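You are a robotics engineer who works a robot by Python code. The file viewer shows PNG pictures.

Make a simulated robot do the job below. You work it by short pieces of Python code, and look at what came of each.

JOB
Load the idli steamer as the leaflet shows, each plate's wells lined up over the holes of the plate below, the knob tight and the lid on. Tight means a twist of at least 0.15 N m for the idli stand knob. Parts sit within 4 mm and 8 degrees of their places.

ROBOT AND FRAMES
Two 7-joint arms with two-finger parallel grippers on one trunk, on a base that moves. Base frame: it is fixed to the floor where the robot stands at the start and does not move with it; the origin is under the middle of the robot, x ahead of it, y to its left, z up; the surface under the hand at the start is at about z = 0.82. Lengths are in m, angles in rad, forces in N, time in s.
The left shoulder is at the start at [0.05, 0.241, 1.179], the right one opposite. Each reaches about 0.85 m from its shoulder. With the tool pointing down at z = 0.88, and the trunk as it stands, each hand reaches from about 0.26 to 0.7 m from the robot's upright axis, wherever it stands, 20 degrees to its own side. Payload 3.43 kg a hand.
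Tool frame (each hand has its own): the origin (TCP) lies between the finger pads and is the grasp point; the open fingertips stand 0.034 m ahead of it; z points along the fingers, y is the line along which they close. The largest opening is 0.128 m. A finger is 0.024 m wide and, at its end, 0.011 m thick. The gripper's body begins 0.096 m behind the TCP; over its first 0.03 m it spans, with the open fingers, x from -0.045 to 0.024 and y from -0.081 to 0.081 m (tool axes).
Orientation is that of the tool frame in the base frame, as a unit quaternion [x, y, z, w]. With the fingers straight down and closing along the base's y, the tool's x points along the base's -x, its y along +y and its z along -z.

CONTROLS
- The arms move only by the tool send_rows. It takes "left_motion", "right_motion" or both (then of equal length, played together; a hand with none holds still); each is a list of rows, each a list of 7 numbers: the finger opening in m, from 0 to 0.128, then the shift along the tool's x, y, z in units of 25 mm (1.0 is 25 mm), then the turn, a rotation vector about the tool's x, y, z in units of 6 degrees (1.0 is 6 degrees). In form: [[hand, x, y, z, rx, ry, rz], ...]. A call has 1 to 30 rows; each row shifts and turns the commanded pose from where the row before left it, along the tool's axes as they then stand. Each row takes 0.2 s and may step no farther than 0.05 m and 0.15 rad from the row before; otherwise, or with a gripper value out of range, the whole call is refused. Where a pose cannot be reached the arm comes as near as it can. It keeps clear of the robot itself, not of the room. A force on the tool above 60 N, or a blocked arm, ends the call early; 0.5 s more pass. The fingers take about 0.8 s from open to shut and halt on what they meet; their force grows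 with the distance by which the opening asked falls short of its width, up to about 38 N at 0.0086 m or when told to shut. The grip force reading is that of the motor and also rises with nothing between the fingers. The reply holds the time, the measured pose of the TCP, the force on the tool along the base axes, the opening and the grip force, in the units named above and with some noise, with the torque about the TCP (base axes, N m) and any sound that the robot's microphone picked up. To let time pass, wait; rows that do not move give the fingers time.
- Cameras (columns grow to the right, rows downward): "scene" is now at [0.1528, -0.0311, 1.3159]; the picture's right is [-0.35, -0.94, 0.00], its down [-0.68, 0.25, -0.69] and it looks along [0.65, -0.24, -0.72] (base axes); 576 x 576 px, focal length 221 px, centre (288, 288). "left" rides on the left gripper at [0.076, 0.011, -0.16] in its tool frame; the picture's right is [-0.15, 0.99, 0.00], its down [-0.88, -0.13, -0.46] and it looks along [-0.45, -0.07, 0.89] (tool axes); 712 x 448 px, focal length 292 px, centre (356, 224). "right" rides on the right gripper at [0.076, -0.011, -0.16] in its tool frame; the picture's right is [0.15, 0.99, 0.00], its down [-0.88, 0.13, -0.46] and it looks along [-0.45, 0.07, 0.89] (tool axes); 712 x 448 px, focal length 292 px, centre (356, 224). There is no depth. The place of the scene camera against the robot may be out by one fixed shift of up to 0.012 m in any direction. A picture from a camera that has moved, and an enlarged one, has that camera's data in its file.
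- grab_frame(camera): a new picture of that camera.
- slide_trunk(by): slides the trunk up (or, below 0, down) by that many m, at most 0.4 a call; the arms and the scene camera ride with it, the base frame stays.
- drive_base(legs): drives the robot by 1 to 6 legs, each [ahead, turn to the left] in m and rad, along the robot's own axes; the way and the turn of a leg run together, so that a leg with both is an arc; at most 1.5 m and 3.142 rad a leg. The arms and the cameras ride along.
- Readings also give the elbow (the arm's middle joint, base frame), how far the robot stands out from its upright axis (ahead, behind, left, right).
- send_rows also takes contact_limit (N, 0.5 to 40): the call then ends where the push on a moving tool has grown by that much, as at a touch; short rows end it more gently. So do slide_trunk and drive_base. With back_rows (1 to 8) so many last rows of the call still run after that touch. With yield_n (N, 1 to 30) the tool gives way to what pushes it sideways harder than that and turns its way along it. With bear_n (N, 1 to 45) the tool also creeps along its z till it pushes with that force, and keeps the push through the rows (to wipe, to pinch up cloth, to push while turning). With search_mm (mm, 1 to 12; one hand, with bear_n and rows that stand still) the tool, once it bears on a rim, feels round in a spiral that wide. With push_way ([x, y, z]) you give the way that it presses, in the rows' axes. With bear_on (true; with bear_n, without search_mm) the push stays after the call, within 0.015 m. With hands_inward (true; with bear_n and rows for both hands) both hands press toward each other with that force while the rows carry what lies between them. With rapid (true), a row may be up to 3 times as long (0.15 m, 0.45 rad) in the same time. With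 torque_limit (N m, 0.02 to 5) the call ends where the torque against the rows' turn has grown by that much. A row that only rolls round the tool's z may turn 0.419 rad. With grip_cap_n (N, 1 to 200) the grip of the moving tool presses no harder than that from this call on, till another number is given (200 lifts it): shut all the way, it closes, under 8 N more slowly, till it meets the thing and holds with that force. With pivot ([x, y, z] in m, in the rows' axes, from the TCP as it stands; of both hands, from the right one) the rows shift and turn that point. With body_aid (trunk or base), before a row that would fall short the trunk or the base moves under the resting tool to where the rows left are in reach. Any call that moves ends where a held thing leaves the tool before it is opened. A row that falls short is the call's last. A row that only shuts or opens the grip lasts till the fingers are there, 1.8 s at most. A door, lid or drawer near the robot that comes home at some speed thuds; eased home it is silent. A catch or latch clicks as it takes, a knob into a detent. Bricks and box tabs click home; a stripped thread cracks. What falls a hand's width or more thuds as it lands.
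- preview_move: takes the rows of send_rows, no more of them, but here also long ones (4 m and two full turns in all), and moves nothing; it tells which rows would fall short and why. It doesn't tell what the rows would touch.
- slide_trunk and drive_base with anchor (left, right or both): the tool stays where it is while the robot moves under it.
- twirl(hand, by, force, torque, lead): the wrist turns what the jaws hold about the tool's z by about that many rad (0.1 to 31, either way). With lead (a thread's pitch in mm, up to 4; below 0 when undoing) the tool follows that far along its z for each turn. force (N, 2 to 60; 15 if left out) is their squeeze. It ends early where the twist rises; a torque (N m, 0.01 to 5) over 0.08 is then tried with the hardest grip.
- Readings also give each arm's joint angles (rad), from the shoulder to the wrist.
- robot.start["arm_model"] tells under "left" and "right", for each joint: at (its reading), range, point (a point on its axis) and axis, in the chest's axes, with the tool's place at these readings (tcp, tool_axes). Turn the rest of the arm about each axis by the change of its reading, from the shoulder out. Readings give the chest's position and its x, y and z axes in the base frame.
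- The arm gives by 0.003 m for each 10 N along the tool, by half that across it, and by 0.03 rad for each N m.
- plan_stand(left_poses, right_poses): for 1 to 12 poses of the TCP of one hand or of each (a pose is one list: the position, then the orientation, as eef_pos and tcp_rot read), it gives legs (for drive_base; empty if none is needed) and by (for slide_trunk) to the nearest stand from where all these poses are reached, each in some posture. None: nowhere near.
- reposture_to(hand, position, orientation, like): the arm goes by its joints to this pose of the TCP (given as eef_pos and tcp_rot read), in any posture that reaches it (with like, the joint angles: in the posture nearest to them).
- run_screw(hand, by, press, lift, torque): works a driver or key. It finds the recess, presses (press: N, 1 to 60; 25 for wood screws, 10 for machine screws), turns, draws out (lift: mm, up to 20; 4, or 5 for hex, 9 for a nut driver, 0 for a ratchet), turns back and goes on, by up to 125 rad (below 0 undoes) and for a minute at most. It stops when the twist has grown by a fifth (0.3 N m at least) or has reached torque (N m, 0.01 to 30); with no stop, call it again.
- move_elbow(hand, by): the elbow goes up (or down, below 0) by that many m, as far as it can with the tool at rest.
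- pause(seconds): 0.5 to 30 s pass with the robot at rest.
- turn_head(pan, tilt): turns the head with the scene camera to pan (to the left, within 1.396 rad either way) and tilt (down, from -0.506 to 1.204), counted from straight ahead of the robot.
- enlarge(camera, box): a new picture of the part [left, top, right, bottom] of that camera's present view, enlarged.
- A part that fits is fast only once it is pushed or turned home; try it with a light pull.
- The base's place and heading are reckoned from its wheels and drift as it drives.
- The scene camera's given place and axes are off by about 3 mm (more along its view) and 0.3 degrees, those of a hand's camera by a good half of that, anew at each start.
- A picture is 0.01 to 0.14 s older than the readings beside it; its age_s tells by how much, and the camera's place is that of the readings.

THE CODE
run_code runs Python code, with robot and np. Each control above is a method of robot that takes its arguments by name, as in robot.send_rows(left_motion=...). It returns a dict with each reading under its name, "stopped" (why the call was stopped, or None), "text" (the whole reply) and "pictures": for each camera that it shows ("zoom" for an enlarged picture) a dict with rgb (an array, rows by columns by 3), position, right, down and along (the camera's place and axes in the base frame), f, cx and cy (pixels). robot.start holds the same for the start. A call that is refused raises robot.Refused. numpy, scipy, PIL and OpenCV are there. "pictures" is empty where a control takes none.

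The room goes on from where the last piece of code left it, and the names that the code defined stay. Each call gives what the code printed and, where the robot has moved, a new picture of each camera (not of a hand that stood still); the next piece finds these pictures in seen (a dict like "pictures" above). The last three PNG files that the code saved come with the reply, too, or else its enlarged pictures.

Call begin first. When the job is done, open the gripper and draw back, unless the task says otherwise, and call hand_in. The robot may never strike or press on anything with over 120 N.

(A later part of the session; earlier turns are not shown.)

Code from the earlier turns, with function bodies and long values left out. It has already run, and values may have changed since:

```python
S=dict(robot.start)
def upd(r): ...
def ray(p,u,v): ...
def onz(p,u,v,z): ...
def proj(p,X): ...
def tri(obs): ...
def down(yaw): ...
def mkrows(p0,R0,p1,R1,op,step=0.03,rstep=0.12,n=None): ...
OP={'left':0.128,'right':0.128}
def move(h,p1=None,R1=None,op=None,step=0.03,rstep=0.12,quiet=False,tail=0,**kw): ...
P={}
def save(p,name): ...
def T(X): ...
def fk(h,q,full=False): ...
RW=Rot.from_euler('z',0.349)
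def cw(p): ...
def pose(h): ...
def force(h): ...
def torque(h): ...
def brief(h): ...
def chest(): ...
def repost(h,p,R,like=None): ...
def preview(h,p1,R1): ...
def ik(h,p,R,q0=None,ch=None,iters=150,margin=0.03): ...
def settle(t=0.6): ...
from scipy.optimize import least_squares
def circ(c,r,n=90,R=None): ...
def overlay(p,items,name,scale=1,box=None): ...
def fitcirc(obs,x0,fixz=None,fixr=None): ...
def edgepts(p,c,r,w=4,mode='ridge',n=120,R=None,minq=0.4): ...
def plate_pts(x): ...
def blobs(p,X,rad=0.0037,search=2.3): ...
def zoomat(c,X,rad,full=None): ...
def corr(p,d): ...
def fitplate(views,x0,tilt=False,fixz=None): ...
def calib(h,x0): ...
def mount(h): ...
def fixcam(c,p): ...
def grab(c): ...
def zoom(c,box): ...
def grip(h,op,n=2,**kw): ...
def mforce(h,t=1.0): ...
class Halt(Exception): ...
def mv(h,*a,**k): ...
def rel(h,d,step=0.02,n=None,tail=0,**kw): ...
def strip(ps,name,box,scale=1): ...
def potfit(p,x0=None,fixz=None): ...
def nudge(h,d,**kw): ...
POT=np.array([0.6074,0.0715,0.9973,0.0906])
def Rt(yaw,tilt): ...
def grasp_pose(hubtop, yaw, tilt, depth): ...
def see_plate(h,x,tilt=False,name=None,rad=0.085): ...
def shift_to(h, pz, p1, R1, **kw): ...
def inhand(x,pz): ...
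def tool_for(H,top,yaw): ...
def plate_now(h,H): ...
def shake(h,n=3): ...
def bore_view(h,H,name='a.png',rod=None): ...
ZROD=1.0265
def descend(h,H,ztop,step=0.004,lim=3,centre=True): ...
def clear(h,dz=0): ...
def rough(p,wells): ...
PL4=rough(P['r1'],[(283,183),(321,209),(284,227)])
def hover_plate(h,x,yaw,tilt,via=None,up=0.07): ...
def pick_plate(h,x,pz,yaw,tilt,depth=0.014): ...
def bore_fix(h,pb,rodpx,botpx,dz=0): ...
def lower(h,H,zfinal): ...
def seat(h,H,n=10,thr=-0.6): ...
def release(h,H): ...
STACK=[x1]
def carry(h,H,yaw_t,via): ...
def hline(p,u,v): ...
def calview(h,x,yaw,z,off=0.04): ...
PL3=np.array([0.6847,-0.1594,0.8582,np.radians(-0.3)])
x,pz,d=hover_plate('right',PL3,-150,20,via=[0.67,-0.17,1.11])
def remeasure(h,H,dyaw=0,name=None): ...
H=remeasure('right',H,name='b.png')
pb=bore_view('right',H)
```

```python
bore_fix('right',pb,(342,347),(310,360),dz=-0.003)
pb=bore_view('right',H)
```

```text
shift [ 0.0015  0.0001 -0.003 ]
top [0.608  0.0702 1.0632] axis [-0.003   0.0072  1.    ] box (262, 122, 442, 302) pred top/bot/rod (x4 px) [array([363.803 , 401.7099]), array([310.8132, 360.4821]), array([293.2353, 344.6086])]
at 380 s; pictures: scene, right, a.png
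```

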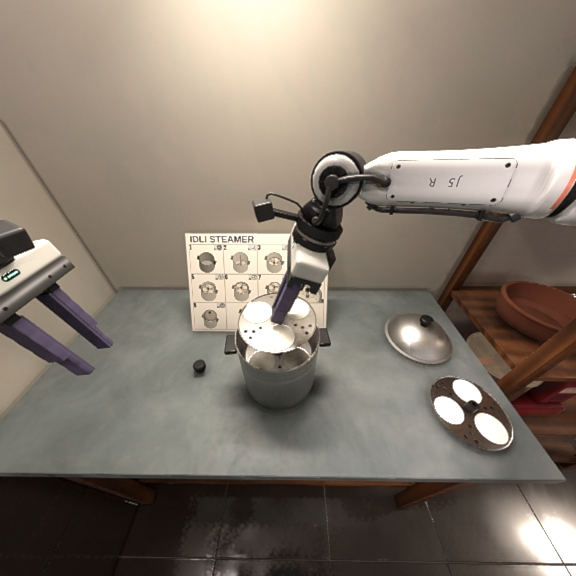

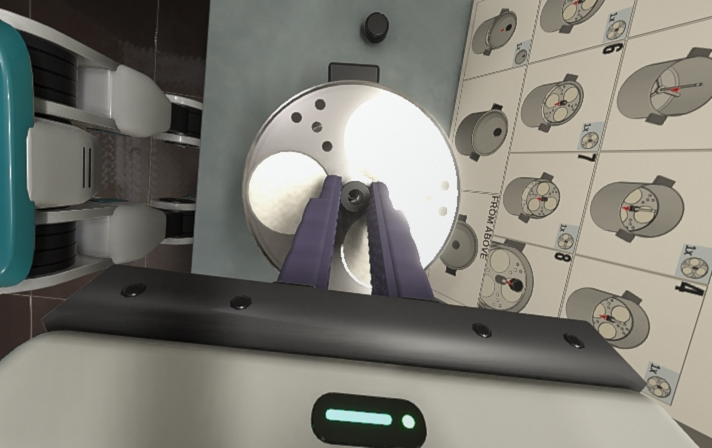

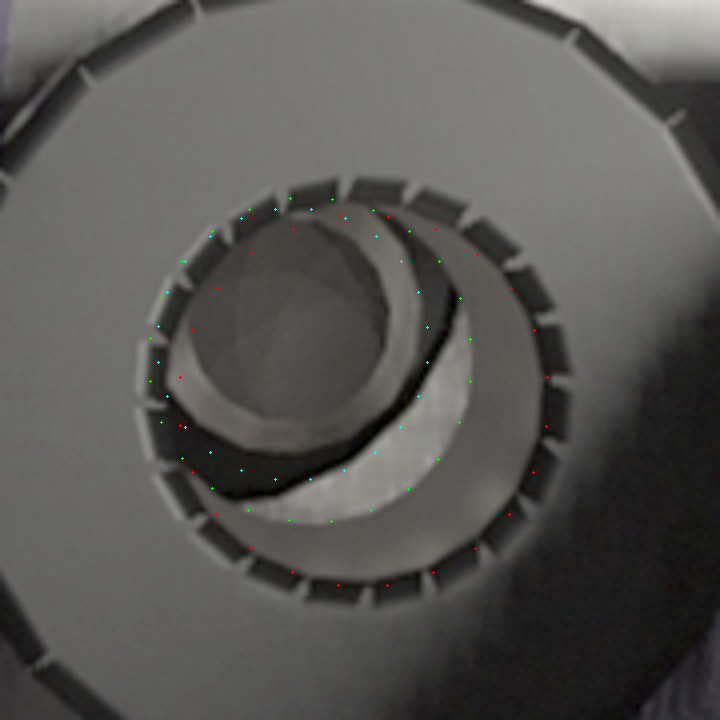

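```python
bore_fix('right',pb,(288,320),(311,361),dz=0)
top=lower('right',H,0.978)
f=mforce('right')
if f[2]<-0.6: f=seat('right',H)
H=remeasure('right',H)
```

```text
shift [-0.0004  0.0008  0.    ]
top [0.6072 0.0714 1.041 ] pot [0.6075 0.0711 0.9974] e 0.09 off [-0.2348  0.3295] F [ 1.01 -0.54 -2.18] None
top [0.6092 0.0723 0.9877] pot [0.6084 0.0712 0.9967] e 0.08 off [0.8515 1.1186] F [-0.22 -2.1  -1.61] None
top [0.6081 0.0725 0.9799] pot [0.6075 0.0715 0.9972] e 0.10 off [0.5567 0.9441] F [-0.05 -0.51 -2.05] stopped in row 13 (right hand): the force on the tool changed by as much as was asked; the commanded pose now lies on the row's line, as far along as the tool got
[0.6096 0.073  0.9778] [ 0.16 -0.18 -1.73]
[0.6098 0.0733 0.9774] [ 0.   -2.26 -1.45]
[0.609  0.0721 0.9777] [-0.12 -1.79  0.59]
n 8 yaw 66.13 top in tool [0.0033 0.0008 0.02  ] change [ 0.0471  0.182  -0.1107] [ 0.    -0.     0.045] op 0.0189
at 399 s; pictures: scene, right, 528_zoom.png
```

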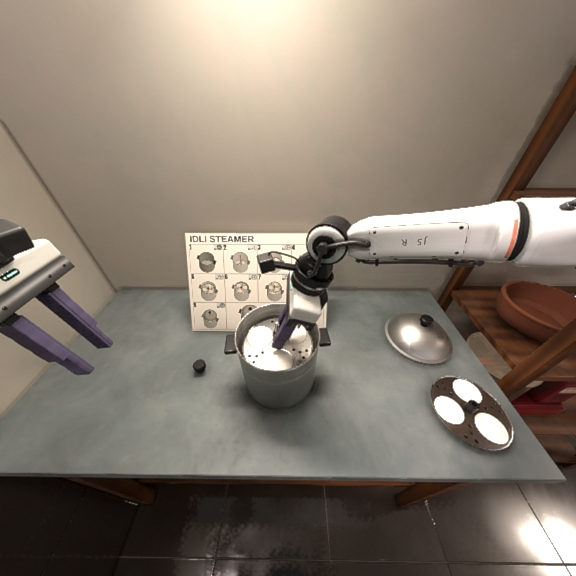

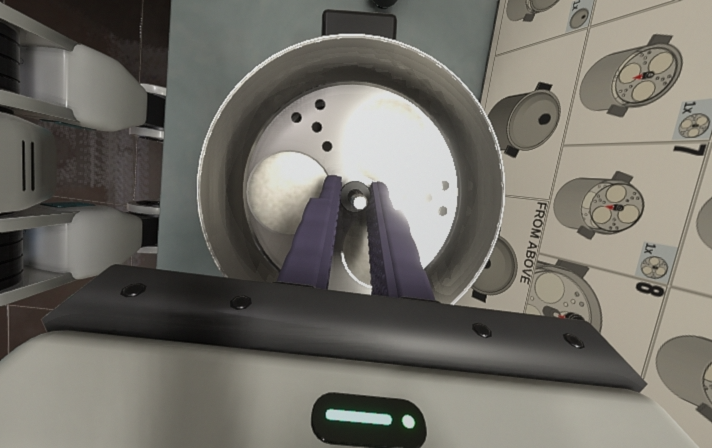

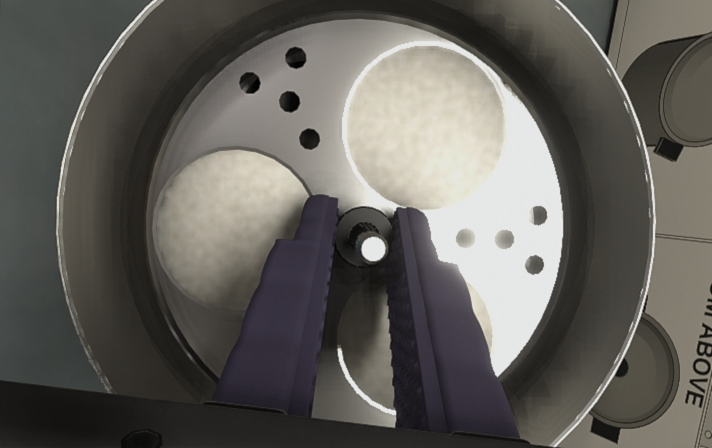

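```python
nudge('right',[0,-0.0008,0.0002]); print(mforce('right'))
def release(h,H):
    xs=plate_now(h,H)
    grip(h,0.036,n=2)
    rel(h,[0,0,0.025],step=0.005,contact_limit=4)
    rel(h,[0,0,1.11-pose(h)[0][2]],step=0.015)
    grip(h,0.128,n=2); settle()
    x1,pz,d=see_plate(h,xs,tilt=False,name='a.png',rad=0.11)
    print('pot',potfit(grab(h))); return x1
STACK.append(release('right',H))
```

```text
[-0.0204 -0.2948  0.18  ]
right pos [0.608  0.0624 0.9955] z [ 0.0127  0.3306 -0.9437] yaw -90.2 F [ 0.4 -0.2 -0.7] T [0.   0.   0.02] op 0.0363 ff 0.1 stop: None
right pos [0.6086 0.0622 1.1081] z [ 0.01    0.3301 -0.9439] yaw -90.2 F [ 0.6 -0.4  0. ] T [-0.03 -0.    0.01] op 0.1282 ff 0.1 stop: None
plate [0.6087 0.0725 0.9738] yaw 66.01 tilt [] n 10 rms 0.14
pot (array([0.6079, 0.0717, 0.9951, 0.0906]), np.float64(0.00012102409631706279))
at 406 s; pictures: scene, right, a.png
```

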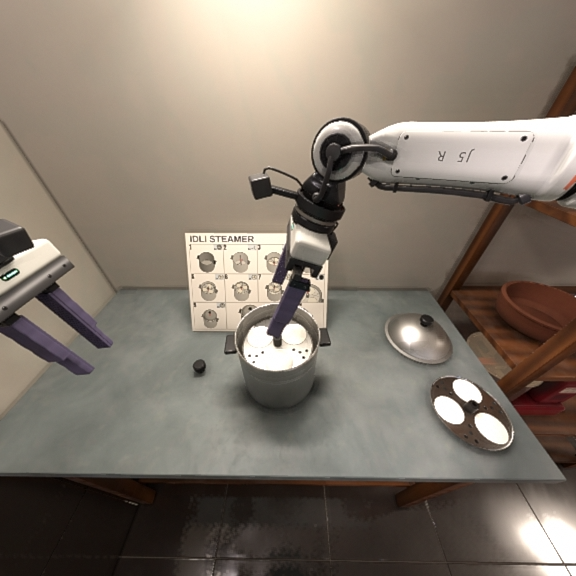

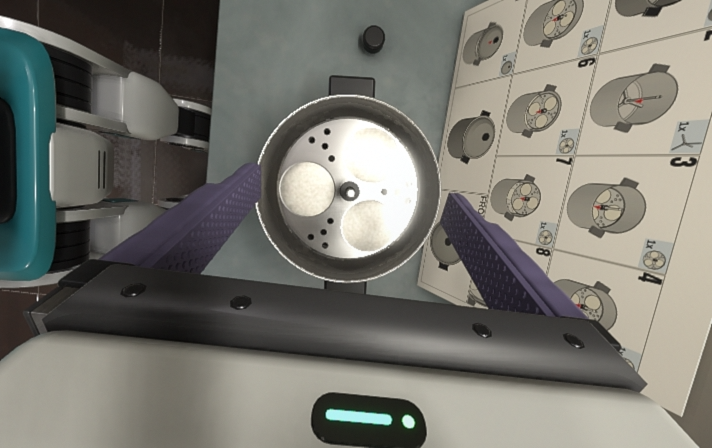

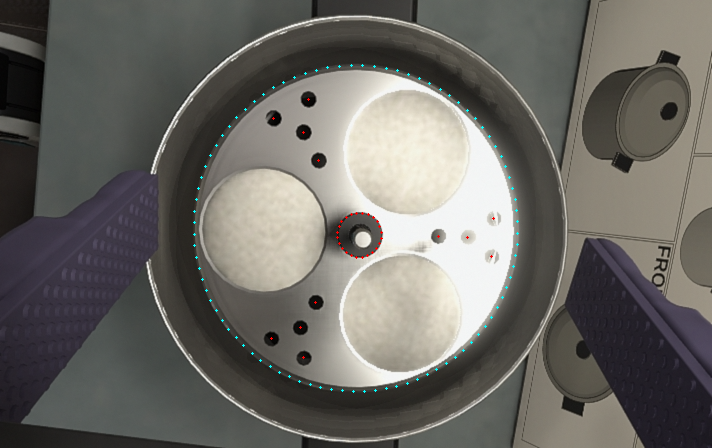

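```python
mv('right',[0.58,-0.12,1.12],Rt(-120,20),op=0.045)
x,pz,d=hover_plate('right',PL4,-160,20,via=[0.52,-0.34,1.06])
print(S['right_joint angles'],RW.apply(S['right_elbow']))
x2,H=pick_plate('right',x,pz,-160,20)
```

```text
right pos [ 0.5104 -0.3727  0.9444] z [ 0.321   0.1143 -0.9401] yaw -160.1 F [ 1.   0.2 -0.3] T [-0.03 -0.    0.03] op 0.0452 ff 0.0 stop: None
plate [ 0.5176 -0.3678  0.8565] yaw -27.48 tilt [] n 4 rms 0.05
[1.946, 1.747, -2.119, 2.131, -1.751, 1.105, 0.08] [ 0.1553 -0.5029  1.2022]
plate [ 0.5173 -0.367   0.8576] yaw -27.67 tilt [] n 4 rms 0.06
plate [ 0.5167 -0.3676  0.8576] yaw -27.48 tilt [] n 5 rms 0.05
hub top in tool [0.0029 0.0001 0.0203]
right pos [ 0.5073 -0.3708  0.8752] z [ 0.3218  0.1122 -0.9401] yaw -160.3 F [0.2 0.8 0.1] T [ 0.02 -0.    0.03] op 0.0194 ff 38.0 stop: None
[ 0.0734  0.3247 -0.29  ]
[ 0.246   0.0257 -2.2   ]
plate [ 0.5189 -0.3679  0.8662] yaw -31.48 tilt [0.2926 0.0321] n 10 rms 0.07
plate [ 0.5186 -0.368   0.8664] yaw -31.48 tilt [0.296  0.0498] n 10 rms 0.06
[0.0035 0.0006 0.0198] [-0.  0. -0.] [-0.0051  0.0185  0.0016]
at 424 s; pictures: scene, right, a.png
```

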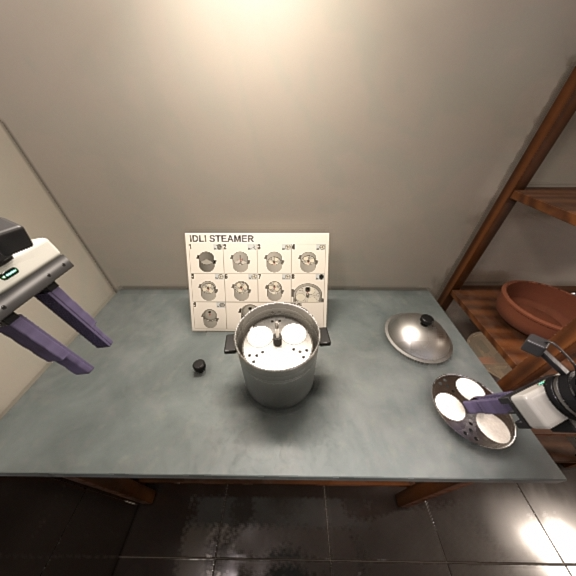

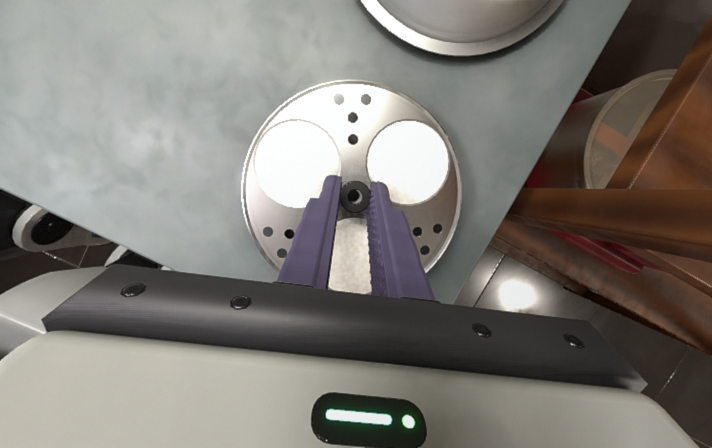

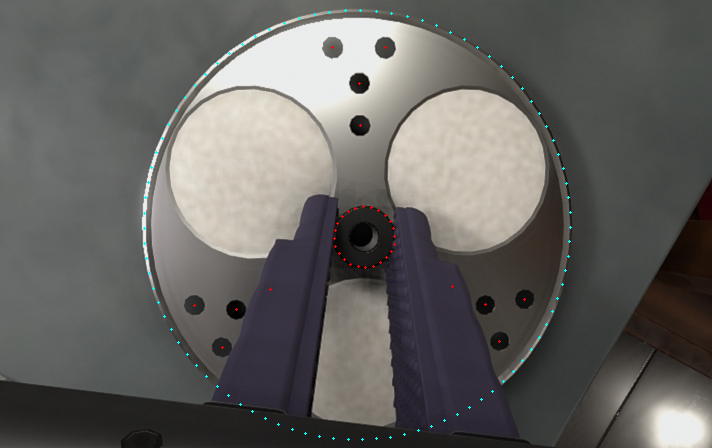

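```python
x=plate_now('right',H)
mv('right',*tool_for(H,[x[0],x[1]+0.01,0.93],np.degrees(x[3])),step=0.015)
mv('right',*tool_for(H,[0.56,-0.24,1.09],-20),step=0.015,rstep=0.05)
mv('right',*tool_for(H,[POT[0],POT[1],1.09],6.0),step=0.015,rstep=0.05); settle()
H=remeasure('right',H)
mv('right',*tool_for(H,[POT[0]+0.0005,POT[1]+0.0005,1.067],6.0),step=0.006,contact_limit=3); settle(1.0); brief('right')
H=remeasure('right',H,name='b.png')
pb=bore_view('right',H)
```

```text
n 8 yaw 5.94 top in tool [0.0037 0.0005 0.0193] change [ 0.1256 -0.051  -0.537 ] [-0.      0.     -0.0598] op 0.0189
right pos [0.6017 0.066  1.0832] z [ 0.1857  0.2899 -0.9389] yaw -122.0 F [ 0.2 -0.  -1.6] T [-0.04  0.01 -0.04] op 0.0189 ff 38.1 stop: None
n 8 yaw 6.54 top in tool [0.0036 0.0006 0.0194] change [-0.1167  0.0944  0.0755] [-0.      0.     -0.0128] op 0.0189
top [0.6076 0.0735 1.0669] axis [ 0.0001 -0.0046  1.    ] box (262, 121, 442, 301) pred top/bot/rod (x4 px) [array([363.3736, 401.2239]), array([311.6803, 365.3826]), array([290.8566, 352.2899])]
at 437 s; pictures: scene, right, b.png, a.png
```

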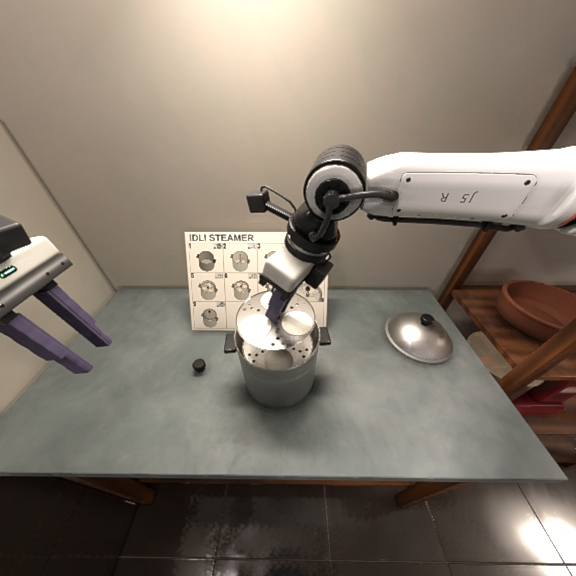

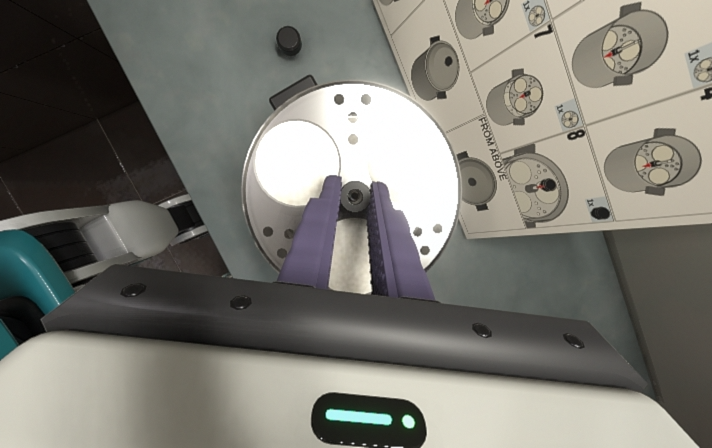

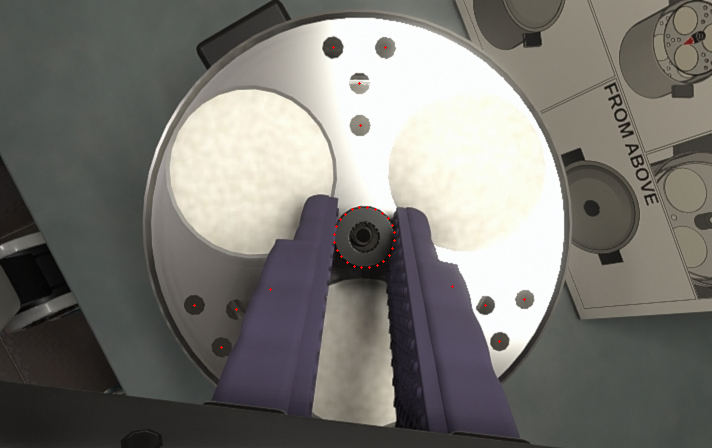

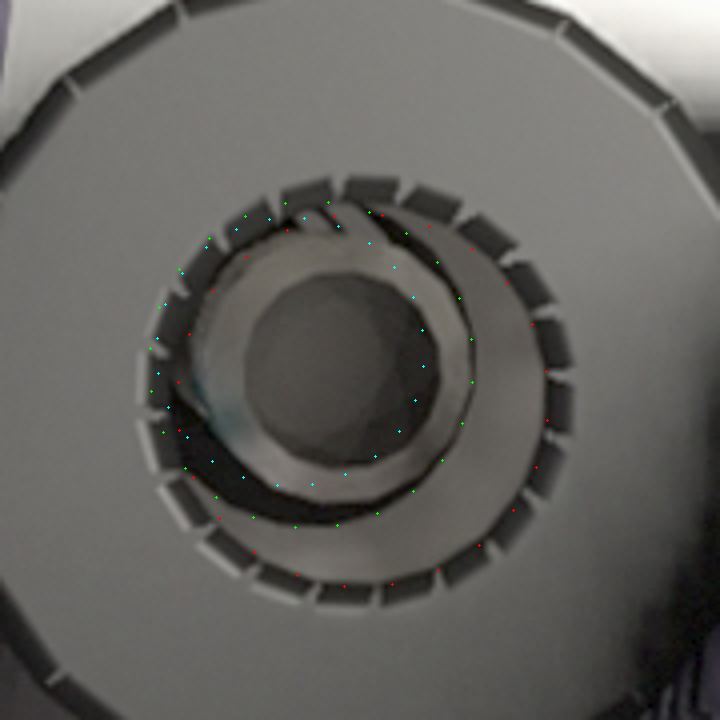

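```python
bore_fix('right',pb,(342,369),(313,365),dz=-0.004)
pb=bore_view('right',H)
```

```text
shift [ 0.0011 -0.001  -0.004 ]
top [0.6076 0.0723 1.0634] axis [ 0.0001 -0.0046  1.    ] box (262, 121, 442, 301) pred top/bot/rod (x4 px) [array([363.3736, 401.2239]), array([311.6803, 365.3826]), array([295.595 , 355.2778])]
at 438 s; pictures: scene, right, a.png
```

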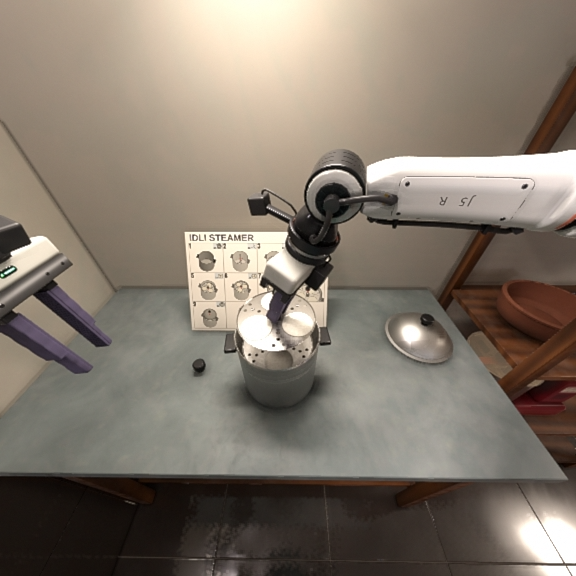

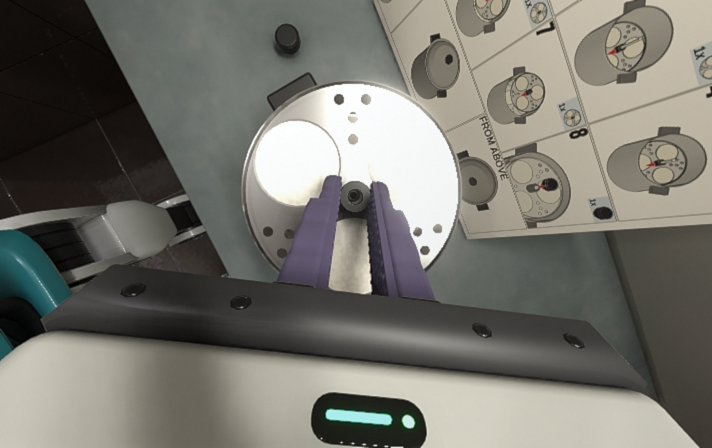

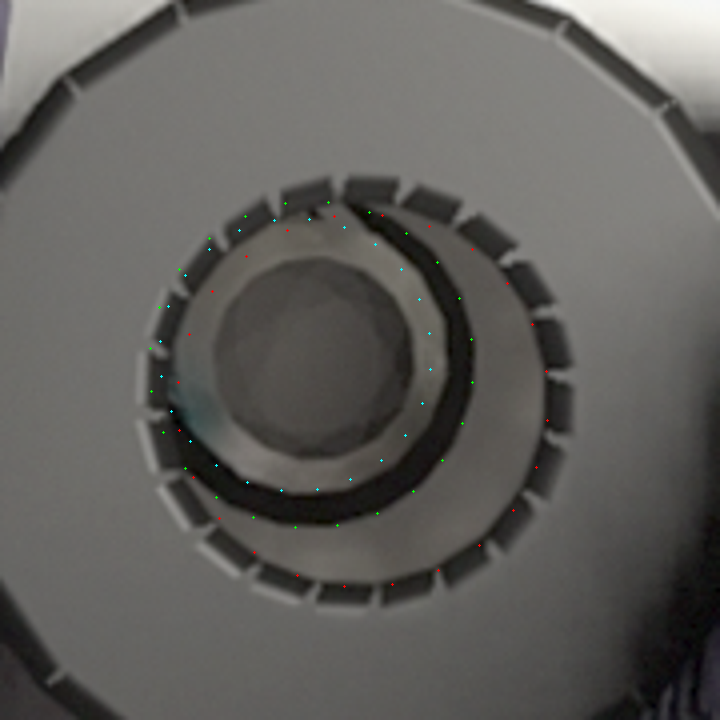

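```python
bore_fix('right',pb,(313,357),(313,365),dz=0)
top=lower('right',H,1.008)
f=mforce('right')
if f[2]<-0.6: f=seat('right',H)
H=remeasure('right',H)
```

```text
shift [ 0.0004 -0.0002  0.    ]
top [0.609  0.0717 1.0406] pot [0.6077 0.0713 0.9963] e 0.07 off [1.2889 0.3435] F [-0.24 -0.33 -1.73] None
top [0.6096 0.0712 1.0176] pot [0.6083 0.0711 0.996 ] e 0.10 off [1.2446 0.05  ] F [-0.64 -0.07 -1.82] None
top [0.6087 0.0717 1.007 ] pot [0.6076 0.0711 0.996 ] e 0.10 off [1.1008 0.594 ] F [-0.15 -0.16 -1.92] stopped in row 13 (right hand): the force on the tool changed by as much as was asked; the commanded pose now lies on the row's line, as far along as the tool got
[0.6087 0.0718 1.0059] [ 0.06 -0.53  1.39]
n 8 yaw 6.25 top in tool [0.0037 0.0007 0.0188] change [ 0.1305  0.1019 -0.5659] [-0.      0.     -0.1995] op 0.0189
at 452 s; pictures: scene, right, 599_zoom.png
```

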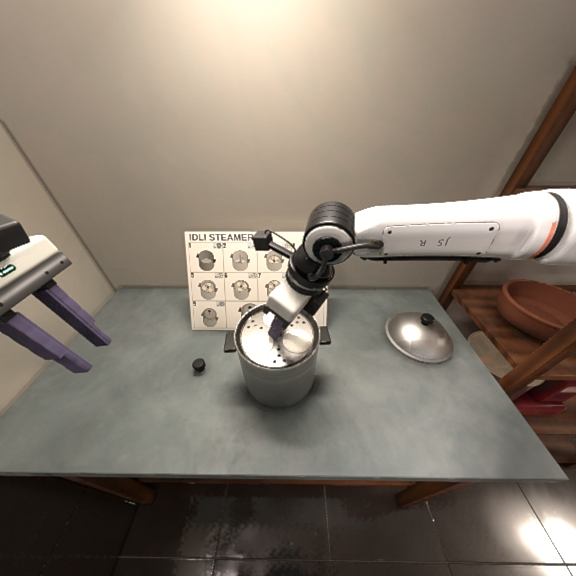

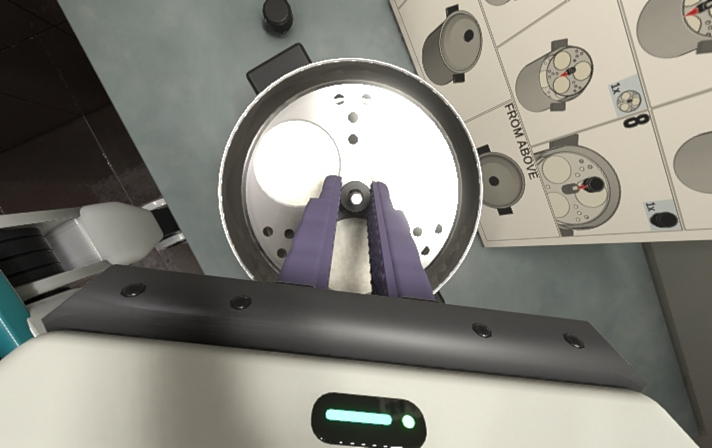

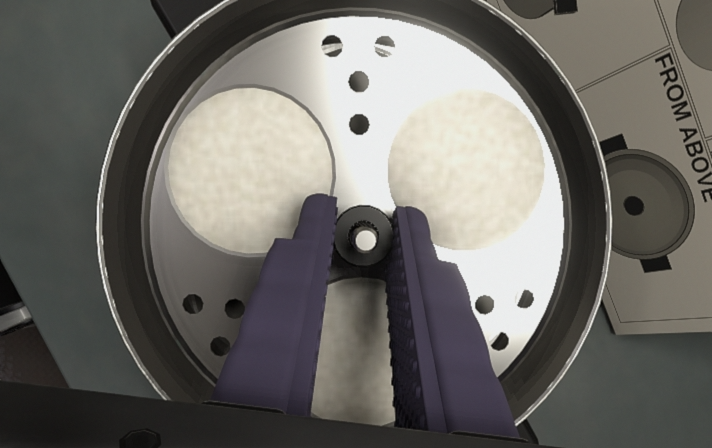

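```python
nudge('right',[0,0,0.0004])
STACK.append(release('right',H))
z=zoom('scene',[228,290,328,390])
mv('right',[0.55,-0.22,1.11],Rt(-120,20))
z=zoom('scene',[228,290,328,390]); save(z,'b.png'); P['stack_s']=z
```

```text
right pos [0.6035 0.0641 1.0222] z [ 0.1881  0.2812 -0.941 ] yaw -122.2 F [-0.7 -0.5  0.4] T [0.04 0.01 0.03] op 0.0361 ff 0.0 stop: None
right pos [0.6017 0.0641 1.1094] z [ 0.1881  0.2812 -0.941 ] yaw -122.2 F [0.1 0.4 0.5] T [-0.04  0.01 -0.01] op 0.1275 ff 0.1 stop: None
plate [0.6087 0.0722 1.0053] yaw 6.40 tilt [] n 5 rms 0.10
pot (array([0.6077, 0.0713, 0.9963, 0.0906]), np.float64(7.620081362892661e-05))
at 462 s; pictures: scene, right, a.png, b.png
```

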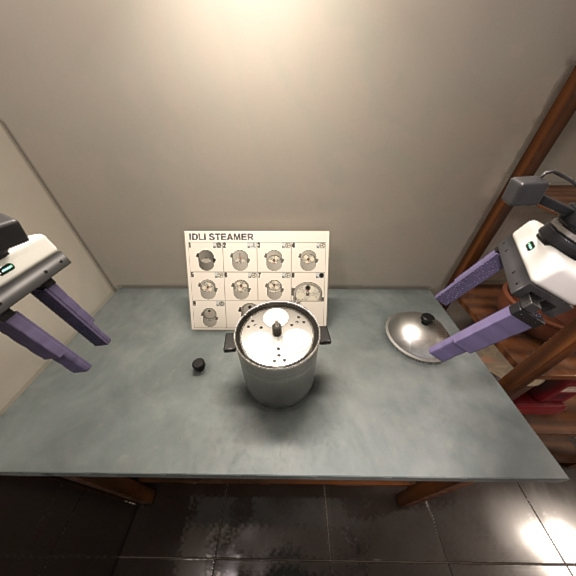

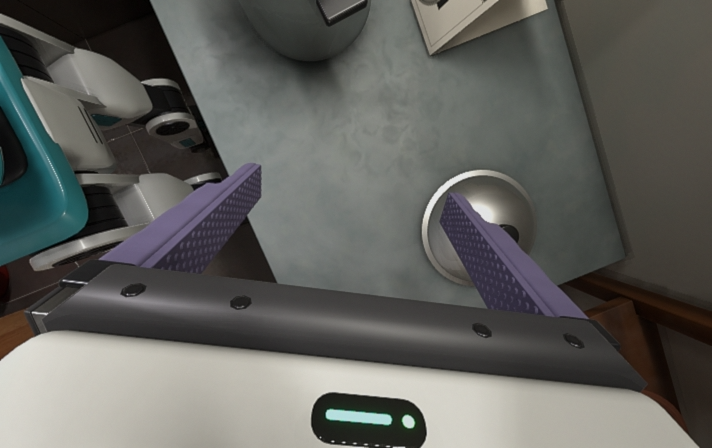

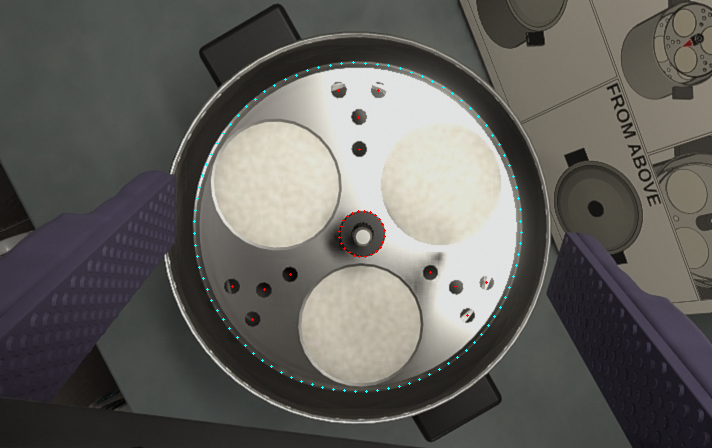

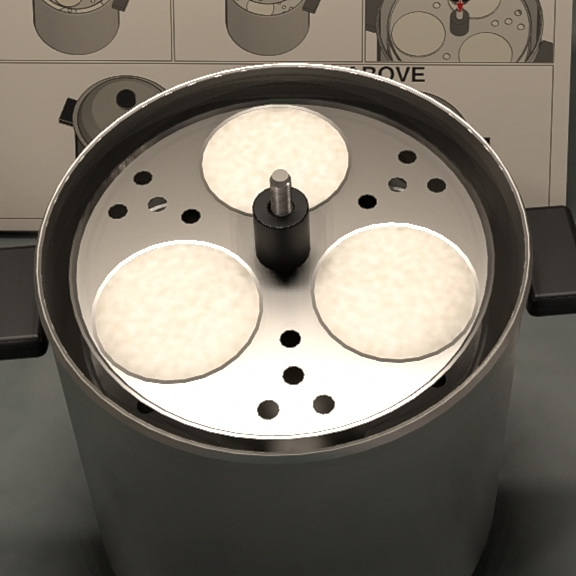

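```python
KN=np.array([0.6185,0.2845,0.846])
OP['left']=0.07
mv('left',[0.58,0.40,0.98],Rt(0,0)); 
mv('left',[0.60,0.39,0.90],Rt(0,0)); settle(); 
ka=zoomat('left',KN-[0,0,0.012],0.03); save(ka,'a.png')
mv('left',[0.60,0.36,0.96],Rt(0,0))
mv('left',[KN[0],KN[1],0.93],Rt(0,0)); settle(); brief('left')
kb=zoomat('left',KN-[0,0,0.005],0.025); overlay(kb,[(circ(KN,0.0125,24),'red')],'b.png')
```

```text
left pos [0.6213 0.2835 0.9307] z [-0.001   0.0059 -1.    ] yaw -0.2 F [-0.2 -0.2  0. ] T [ 0.01  0.01 -0.02] op 0.0695 ff 0.1 stop: None
at 470 s; pictures: scene, left, a.png, b.png
```

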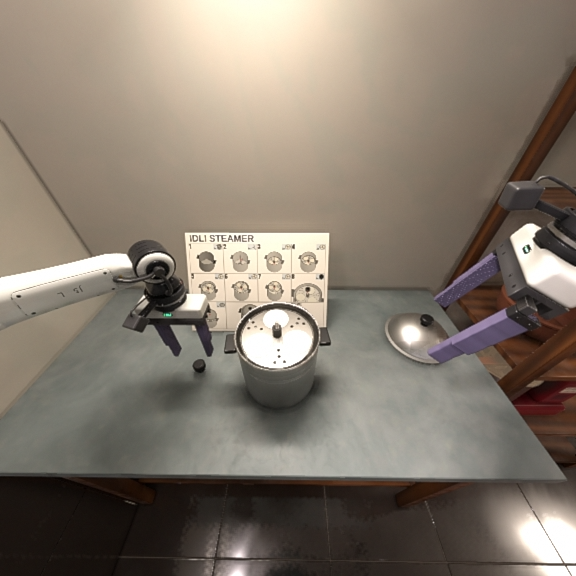

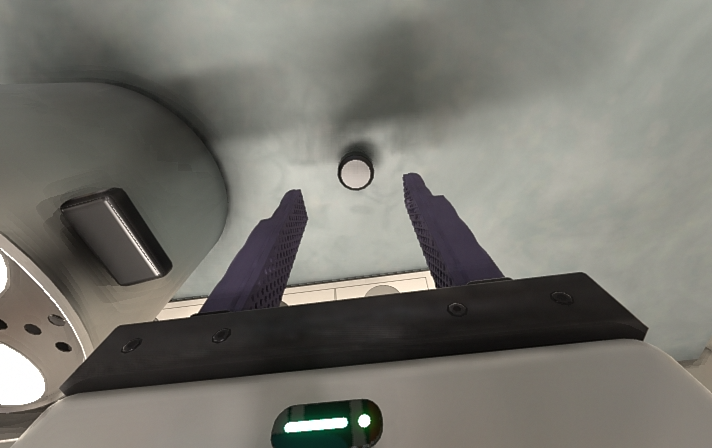

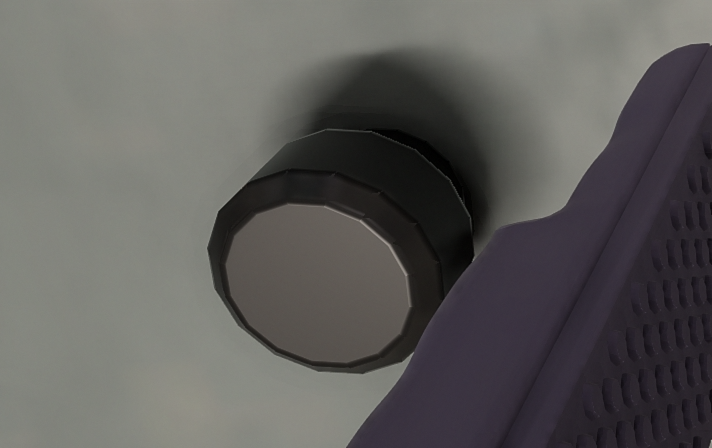

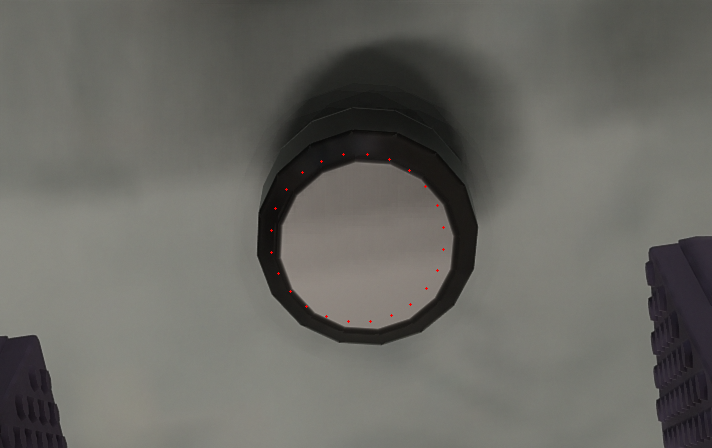

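```python
X,res=tri([(ka,318,284),(kb,367,245)]);print(X,res)
def knobfit(p,x0,r=None,z=None):
    x=np.r_[x0[:3],0.0125 if r is None else r]
    for w in (14,7):
        pts=edgepts(p,x[:3],x[3],w=w,mode='out_dark',n=64)
        x,e=fitcirc([(p,pts)],x,fixr=r,fixz=z)
    return x,e
xk,e=knobfit(kb,X,z=X[2]);print(xk,e); RK=xk[3]
print(knobfit(ka,X,z=X[2]))
KN=xk[:3]
shift_to('left',kb,[KN[0],KN[1],0.885],down(0),step=0.01); grip('left',0.05); settle()
kb=zoomat('left',KN-[0,0,0.005],0.025); xk,e=knobfit(kb,KN,z=KN[2]); print(xk,e,knobfit(kb,KN,r=RK))
shift_to('left',kb,[xk[0],xk[1],0.859],down(0),step=0.004,contact_limit=4); settle(); brief('left')
kb=zoomat('left',KN-[0,0,0.005],0.025); xk,e=knobfit(kb,KN,r=RK); print(xk,e)
q,R=kb['tool']; print('knob top in tool',R.inv().apply(xk[:3]-q))
overlay(kb,[(circ(xk[:3],RK,24),'red')],'b.png')
```

```text
[0.6179 0.286  0.851 ] [0.0001 0.0001]
[0.6183 0.2859 0.851  0.0122] 6.0068301333549186e-05
(array([0.618 , 0.286 , 0.851 , 0.0123]), np.float64(6.423842043023608e-05))
left pos [0.6182 0.2852 0.8838] z [-0.0032 -0.0046 -1.    ] yaw 0.4 F [-0.3 -0.2 -0.3] T [0.02 0.01 0.01] op 0.0504 ff 0.0 stop: None
[0.6182 0.2853 0.851  0.0121] 6.0050951122204294e-05 (array([0.6186, 0.2852, 0.85  , 0.0122]), np.float64(5.995221928395498e-05))
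left pos [0.618  0.2871 0.8596] z [ 0.0072  0.0053 -1.    ] yaw -0.0 F [-0.3 -0.5  0.2] T [ 0.02  0.02 -0.01] op 0.0504 ff 0.0 stop: None
[0.6187 0.2863 0.8509 0.0122] 6.301300980264546e-05
knob top in tool [-0.0006 -0.0004  0.0088]
at 475 s; pictures: scene, left, b.png
```

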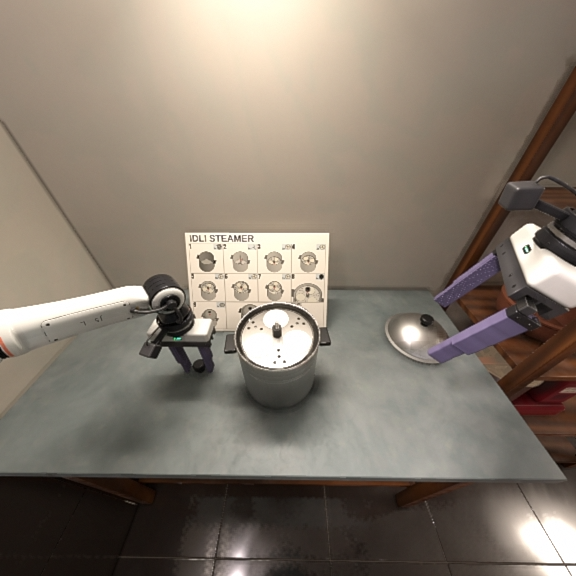

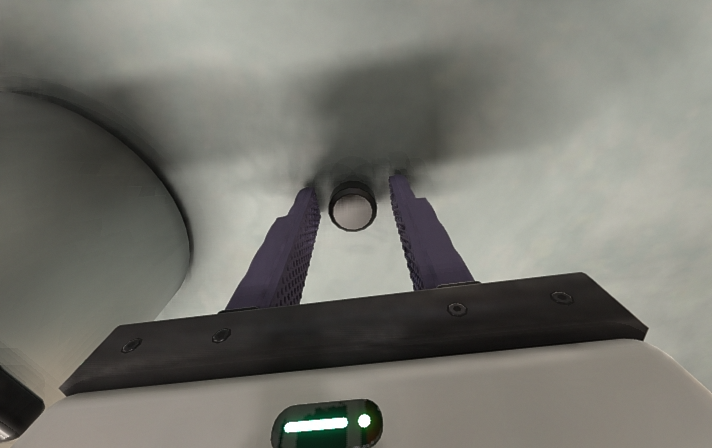

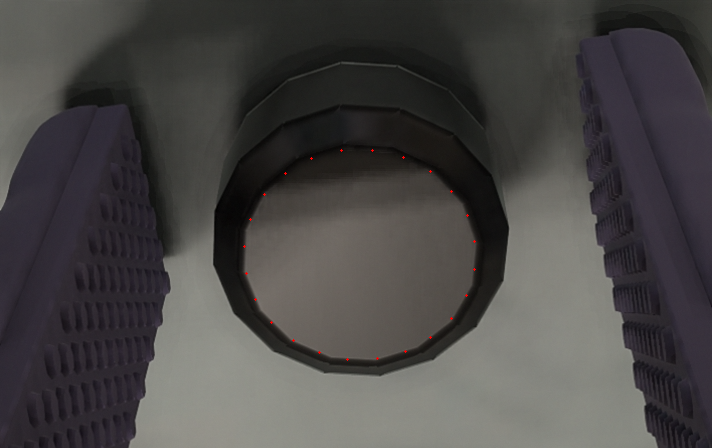

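```python
V=np.array([onz(kb,u,v,0.8475) for u,v in [(214,264),(216,203),(286,121),(341,104),(403,110),(455,136),(493,177),(508,229)]])-xk[:3]
an=np.degrees(np.arctan2(V[:,1],V[:,0])); print(an,an%22.5,np.hypot(V[:,0],V[:,1]))
v0=np.degrees(np.angle(np.mean(np.exp(16j*np.radians(an)))))/16
yw=(v0+11.25+11.25)%22.5-11.25; print('yaw',yw)
shift_to('left',kb,[xk[0],xk[1],0.8605],down(np.radians(yw)),step=0.004); settle(1.0); brief('left')
def knob_in_tool(h,x0):
    kb=zoomat(h,x0[:3],0.025); xk,e=knobfit(kb,x0,r=RK); q,R=kb['tool']; t=R.inv().apply(xk[:3]-q); print('knob top',xk[:3],'in tool',t,'e %.2f'%(e*1000)); return xk,t,kb
xk,t,kb=knob_in_tool('left',xk)
```

```text
[ -90.3798 -116.2761 -160.1332  178.2717  155.0565  132.7759  110.5162
   87.9495] [22.1202 18.7239 19.8668 20.7717 20.0565 20.2759 20.5162 20.4495] [0.0159 0.016  0.016  0.016  0.0159 0.0158 0.016  0.0159]
yaw 9.095544852487428
left pos [0.6187 0.2856 0.8607] z [-0.0034 -0.0029 -1.    ] yaw 8.9 F [-0.5 -0.5  0.3] T [ 0.02 -0.    0.01] op 0.0504 ff 0.1 stop: None
knob top [0.6184 0.2853 0.8509] in tool [0.0003 0.     0.01  ] e 0.06
at 476 s; pictures: scene, left, 638_zoom.png
```

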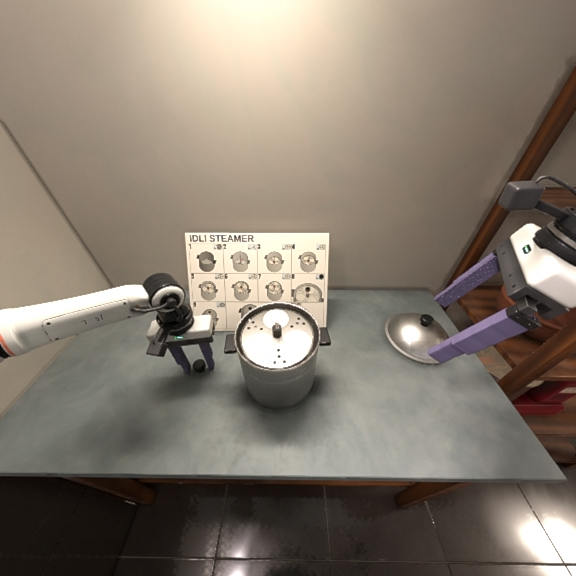

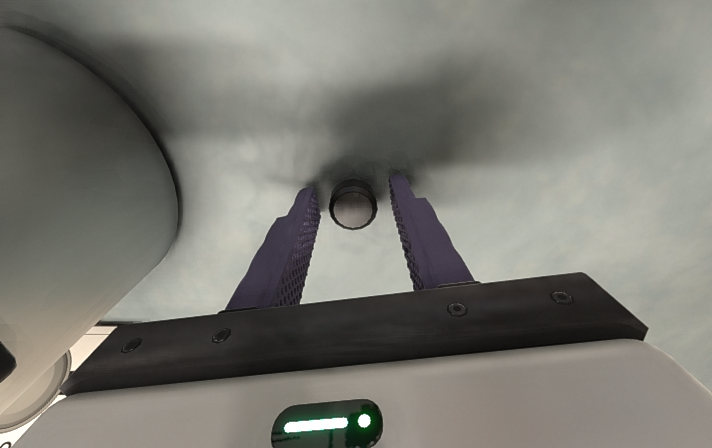

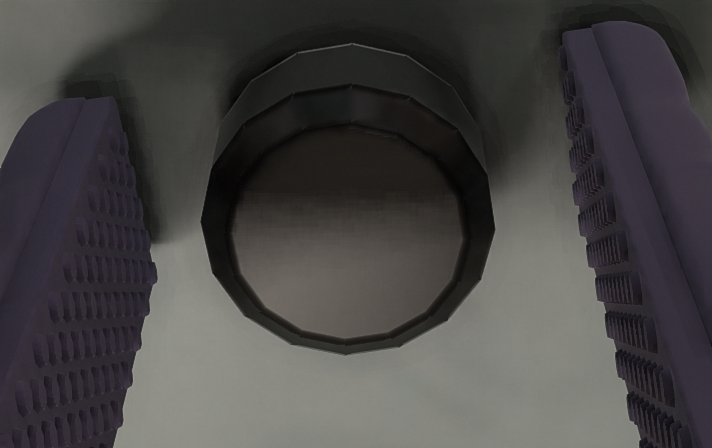

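```python
grip('left',0.0,n=3); print(mforce('left'))
rel('left',[0,0,0.008],step=0.004); print(mforce('left',1.5))
xk,t,kb=knob_in_tool('left',xk+[0,0,0.008,0])
shake('left'); settle()
xk,t,kb=knob_in_tool('left',xk); overlay(kb,[(circ(xk[:3],RK,24),'red')],'a.png'); brief('left')
```

```text
left pos [0.6187 0.2856 0.8606] z [-0.0034 -0.0029 -1.    ] yaw 9.0 F [ 0.1 -0.7 -0.3] T [ 0.   -0.03 -0.02] op 0.0302 ff 38.2 stop: None
[-0.2495  0.1008  0.15  ]
[0.0111 0.0572 0.04  ]
knob top [0.6177 0.2864 0.8585] in tool [0.0004 0.0003 0.0098] e 0.06
knob top [0.6172 0.2858 0.8594] in tool [0.0005 0.0004 0.0096] e 0.07
left pos [0.6179 0.2861 0.8689] z [-0.0034 -0.0029 -1.    ] yaw 9.0 F [-0.2 -0.9  0.1] T [ 0.02 -0.02  0.  ] op 0.0302 ff 38.1 stop: None
at 484 s; pictures: scene, left, a.png
```

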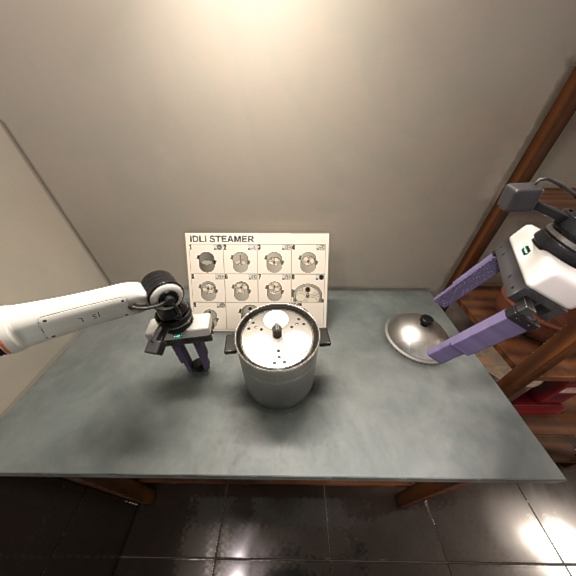

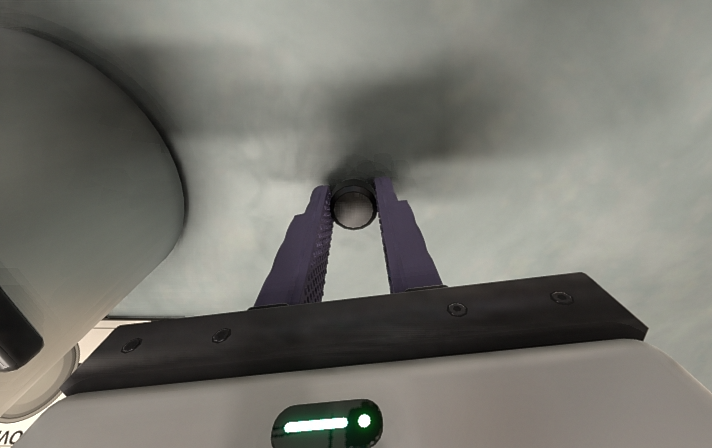

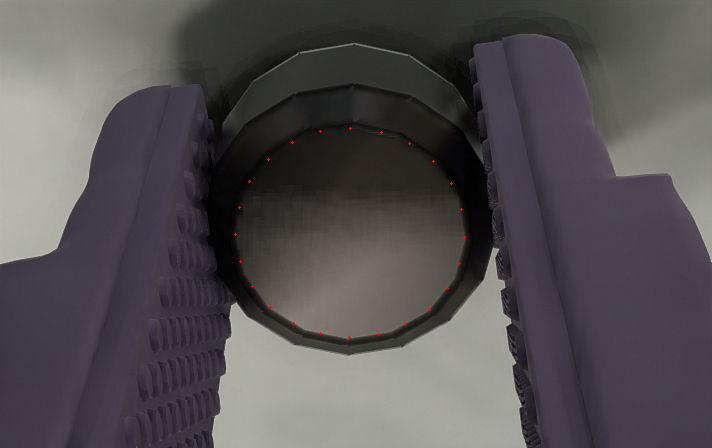

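```python
KT=t.copy()
mv('left',[0.618,0.29,1.125],down(np.radians(9)),step=0.02)
mv('left',[0.6085,0.072,1.125],down(np.radians(90)),step=0.02,rstep=0.1); settle(); brief('left')
print(ik('right',[0.607,-0.09,1.03],Rt(-90,70)))
mv('right',[0.60,-0.14,1.08],Rt(-90,50))
mv('right',[0.607,-0.09,1.03],Rt(-90,70)); settle(); brief('right'); print(RW.apply(S['right_elbow']))
RODT=np.array([0.6085,0.072,ZROD])
la=zoomat('left',RODT,0.02); overlay(la,[(circ(RODT,0.003,12),'red')],'a.png')
ra=zoomat('right',RODT,0.02); overlay(ra,[(circ(RODT,0.003,12),'red')],'b.png')
```

```text
left pos [0.6105 0.0724 1.1249] z [ 0.0028  0.0005 -1.    ] yaw 89.9 F [ 0.4 -0.8 -0.1] T [-0.05 -0.01 -0.04] op 0.0302 ff 37.9 stop: None
(array([ 1.3174,  1.051 , -1.5973,  1.5918, -0.3938,  0.9611, -1.6286]), np.float64(8.505441330786381e-05), array([ 0.3513, -0.4513,  1.1856]))
right pos [ 0.6064 -0.0901  1.0298] z [ 0.0074  0.9401 -0.3408] yaw -90.5 F [-0.3 -0.4 -0.4] T [ 0.04  0.04 -0.01] op 0.1275 ff 0.0 stop: None
[ 0.3465 -0.4532  1.1815]
at 494 s; pictures: scene, right, left, a.png, b.png
```

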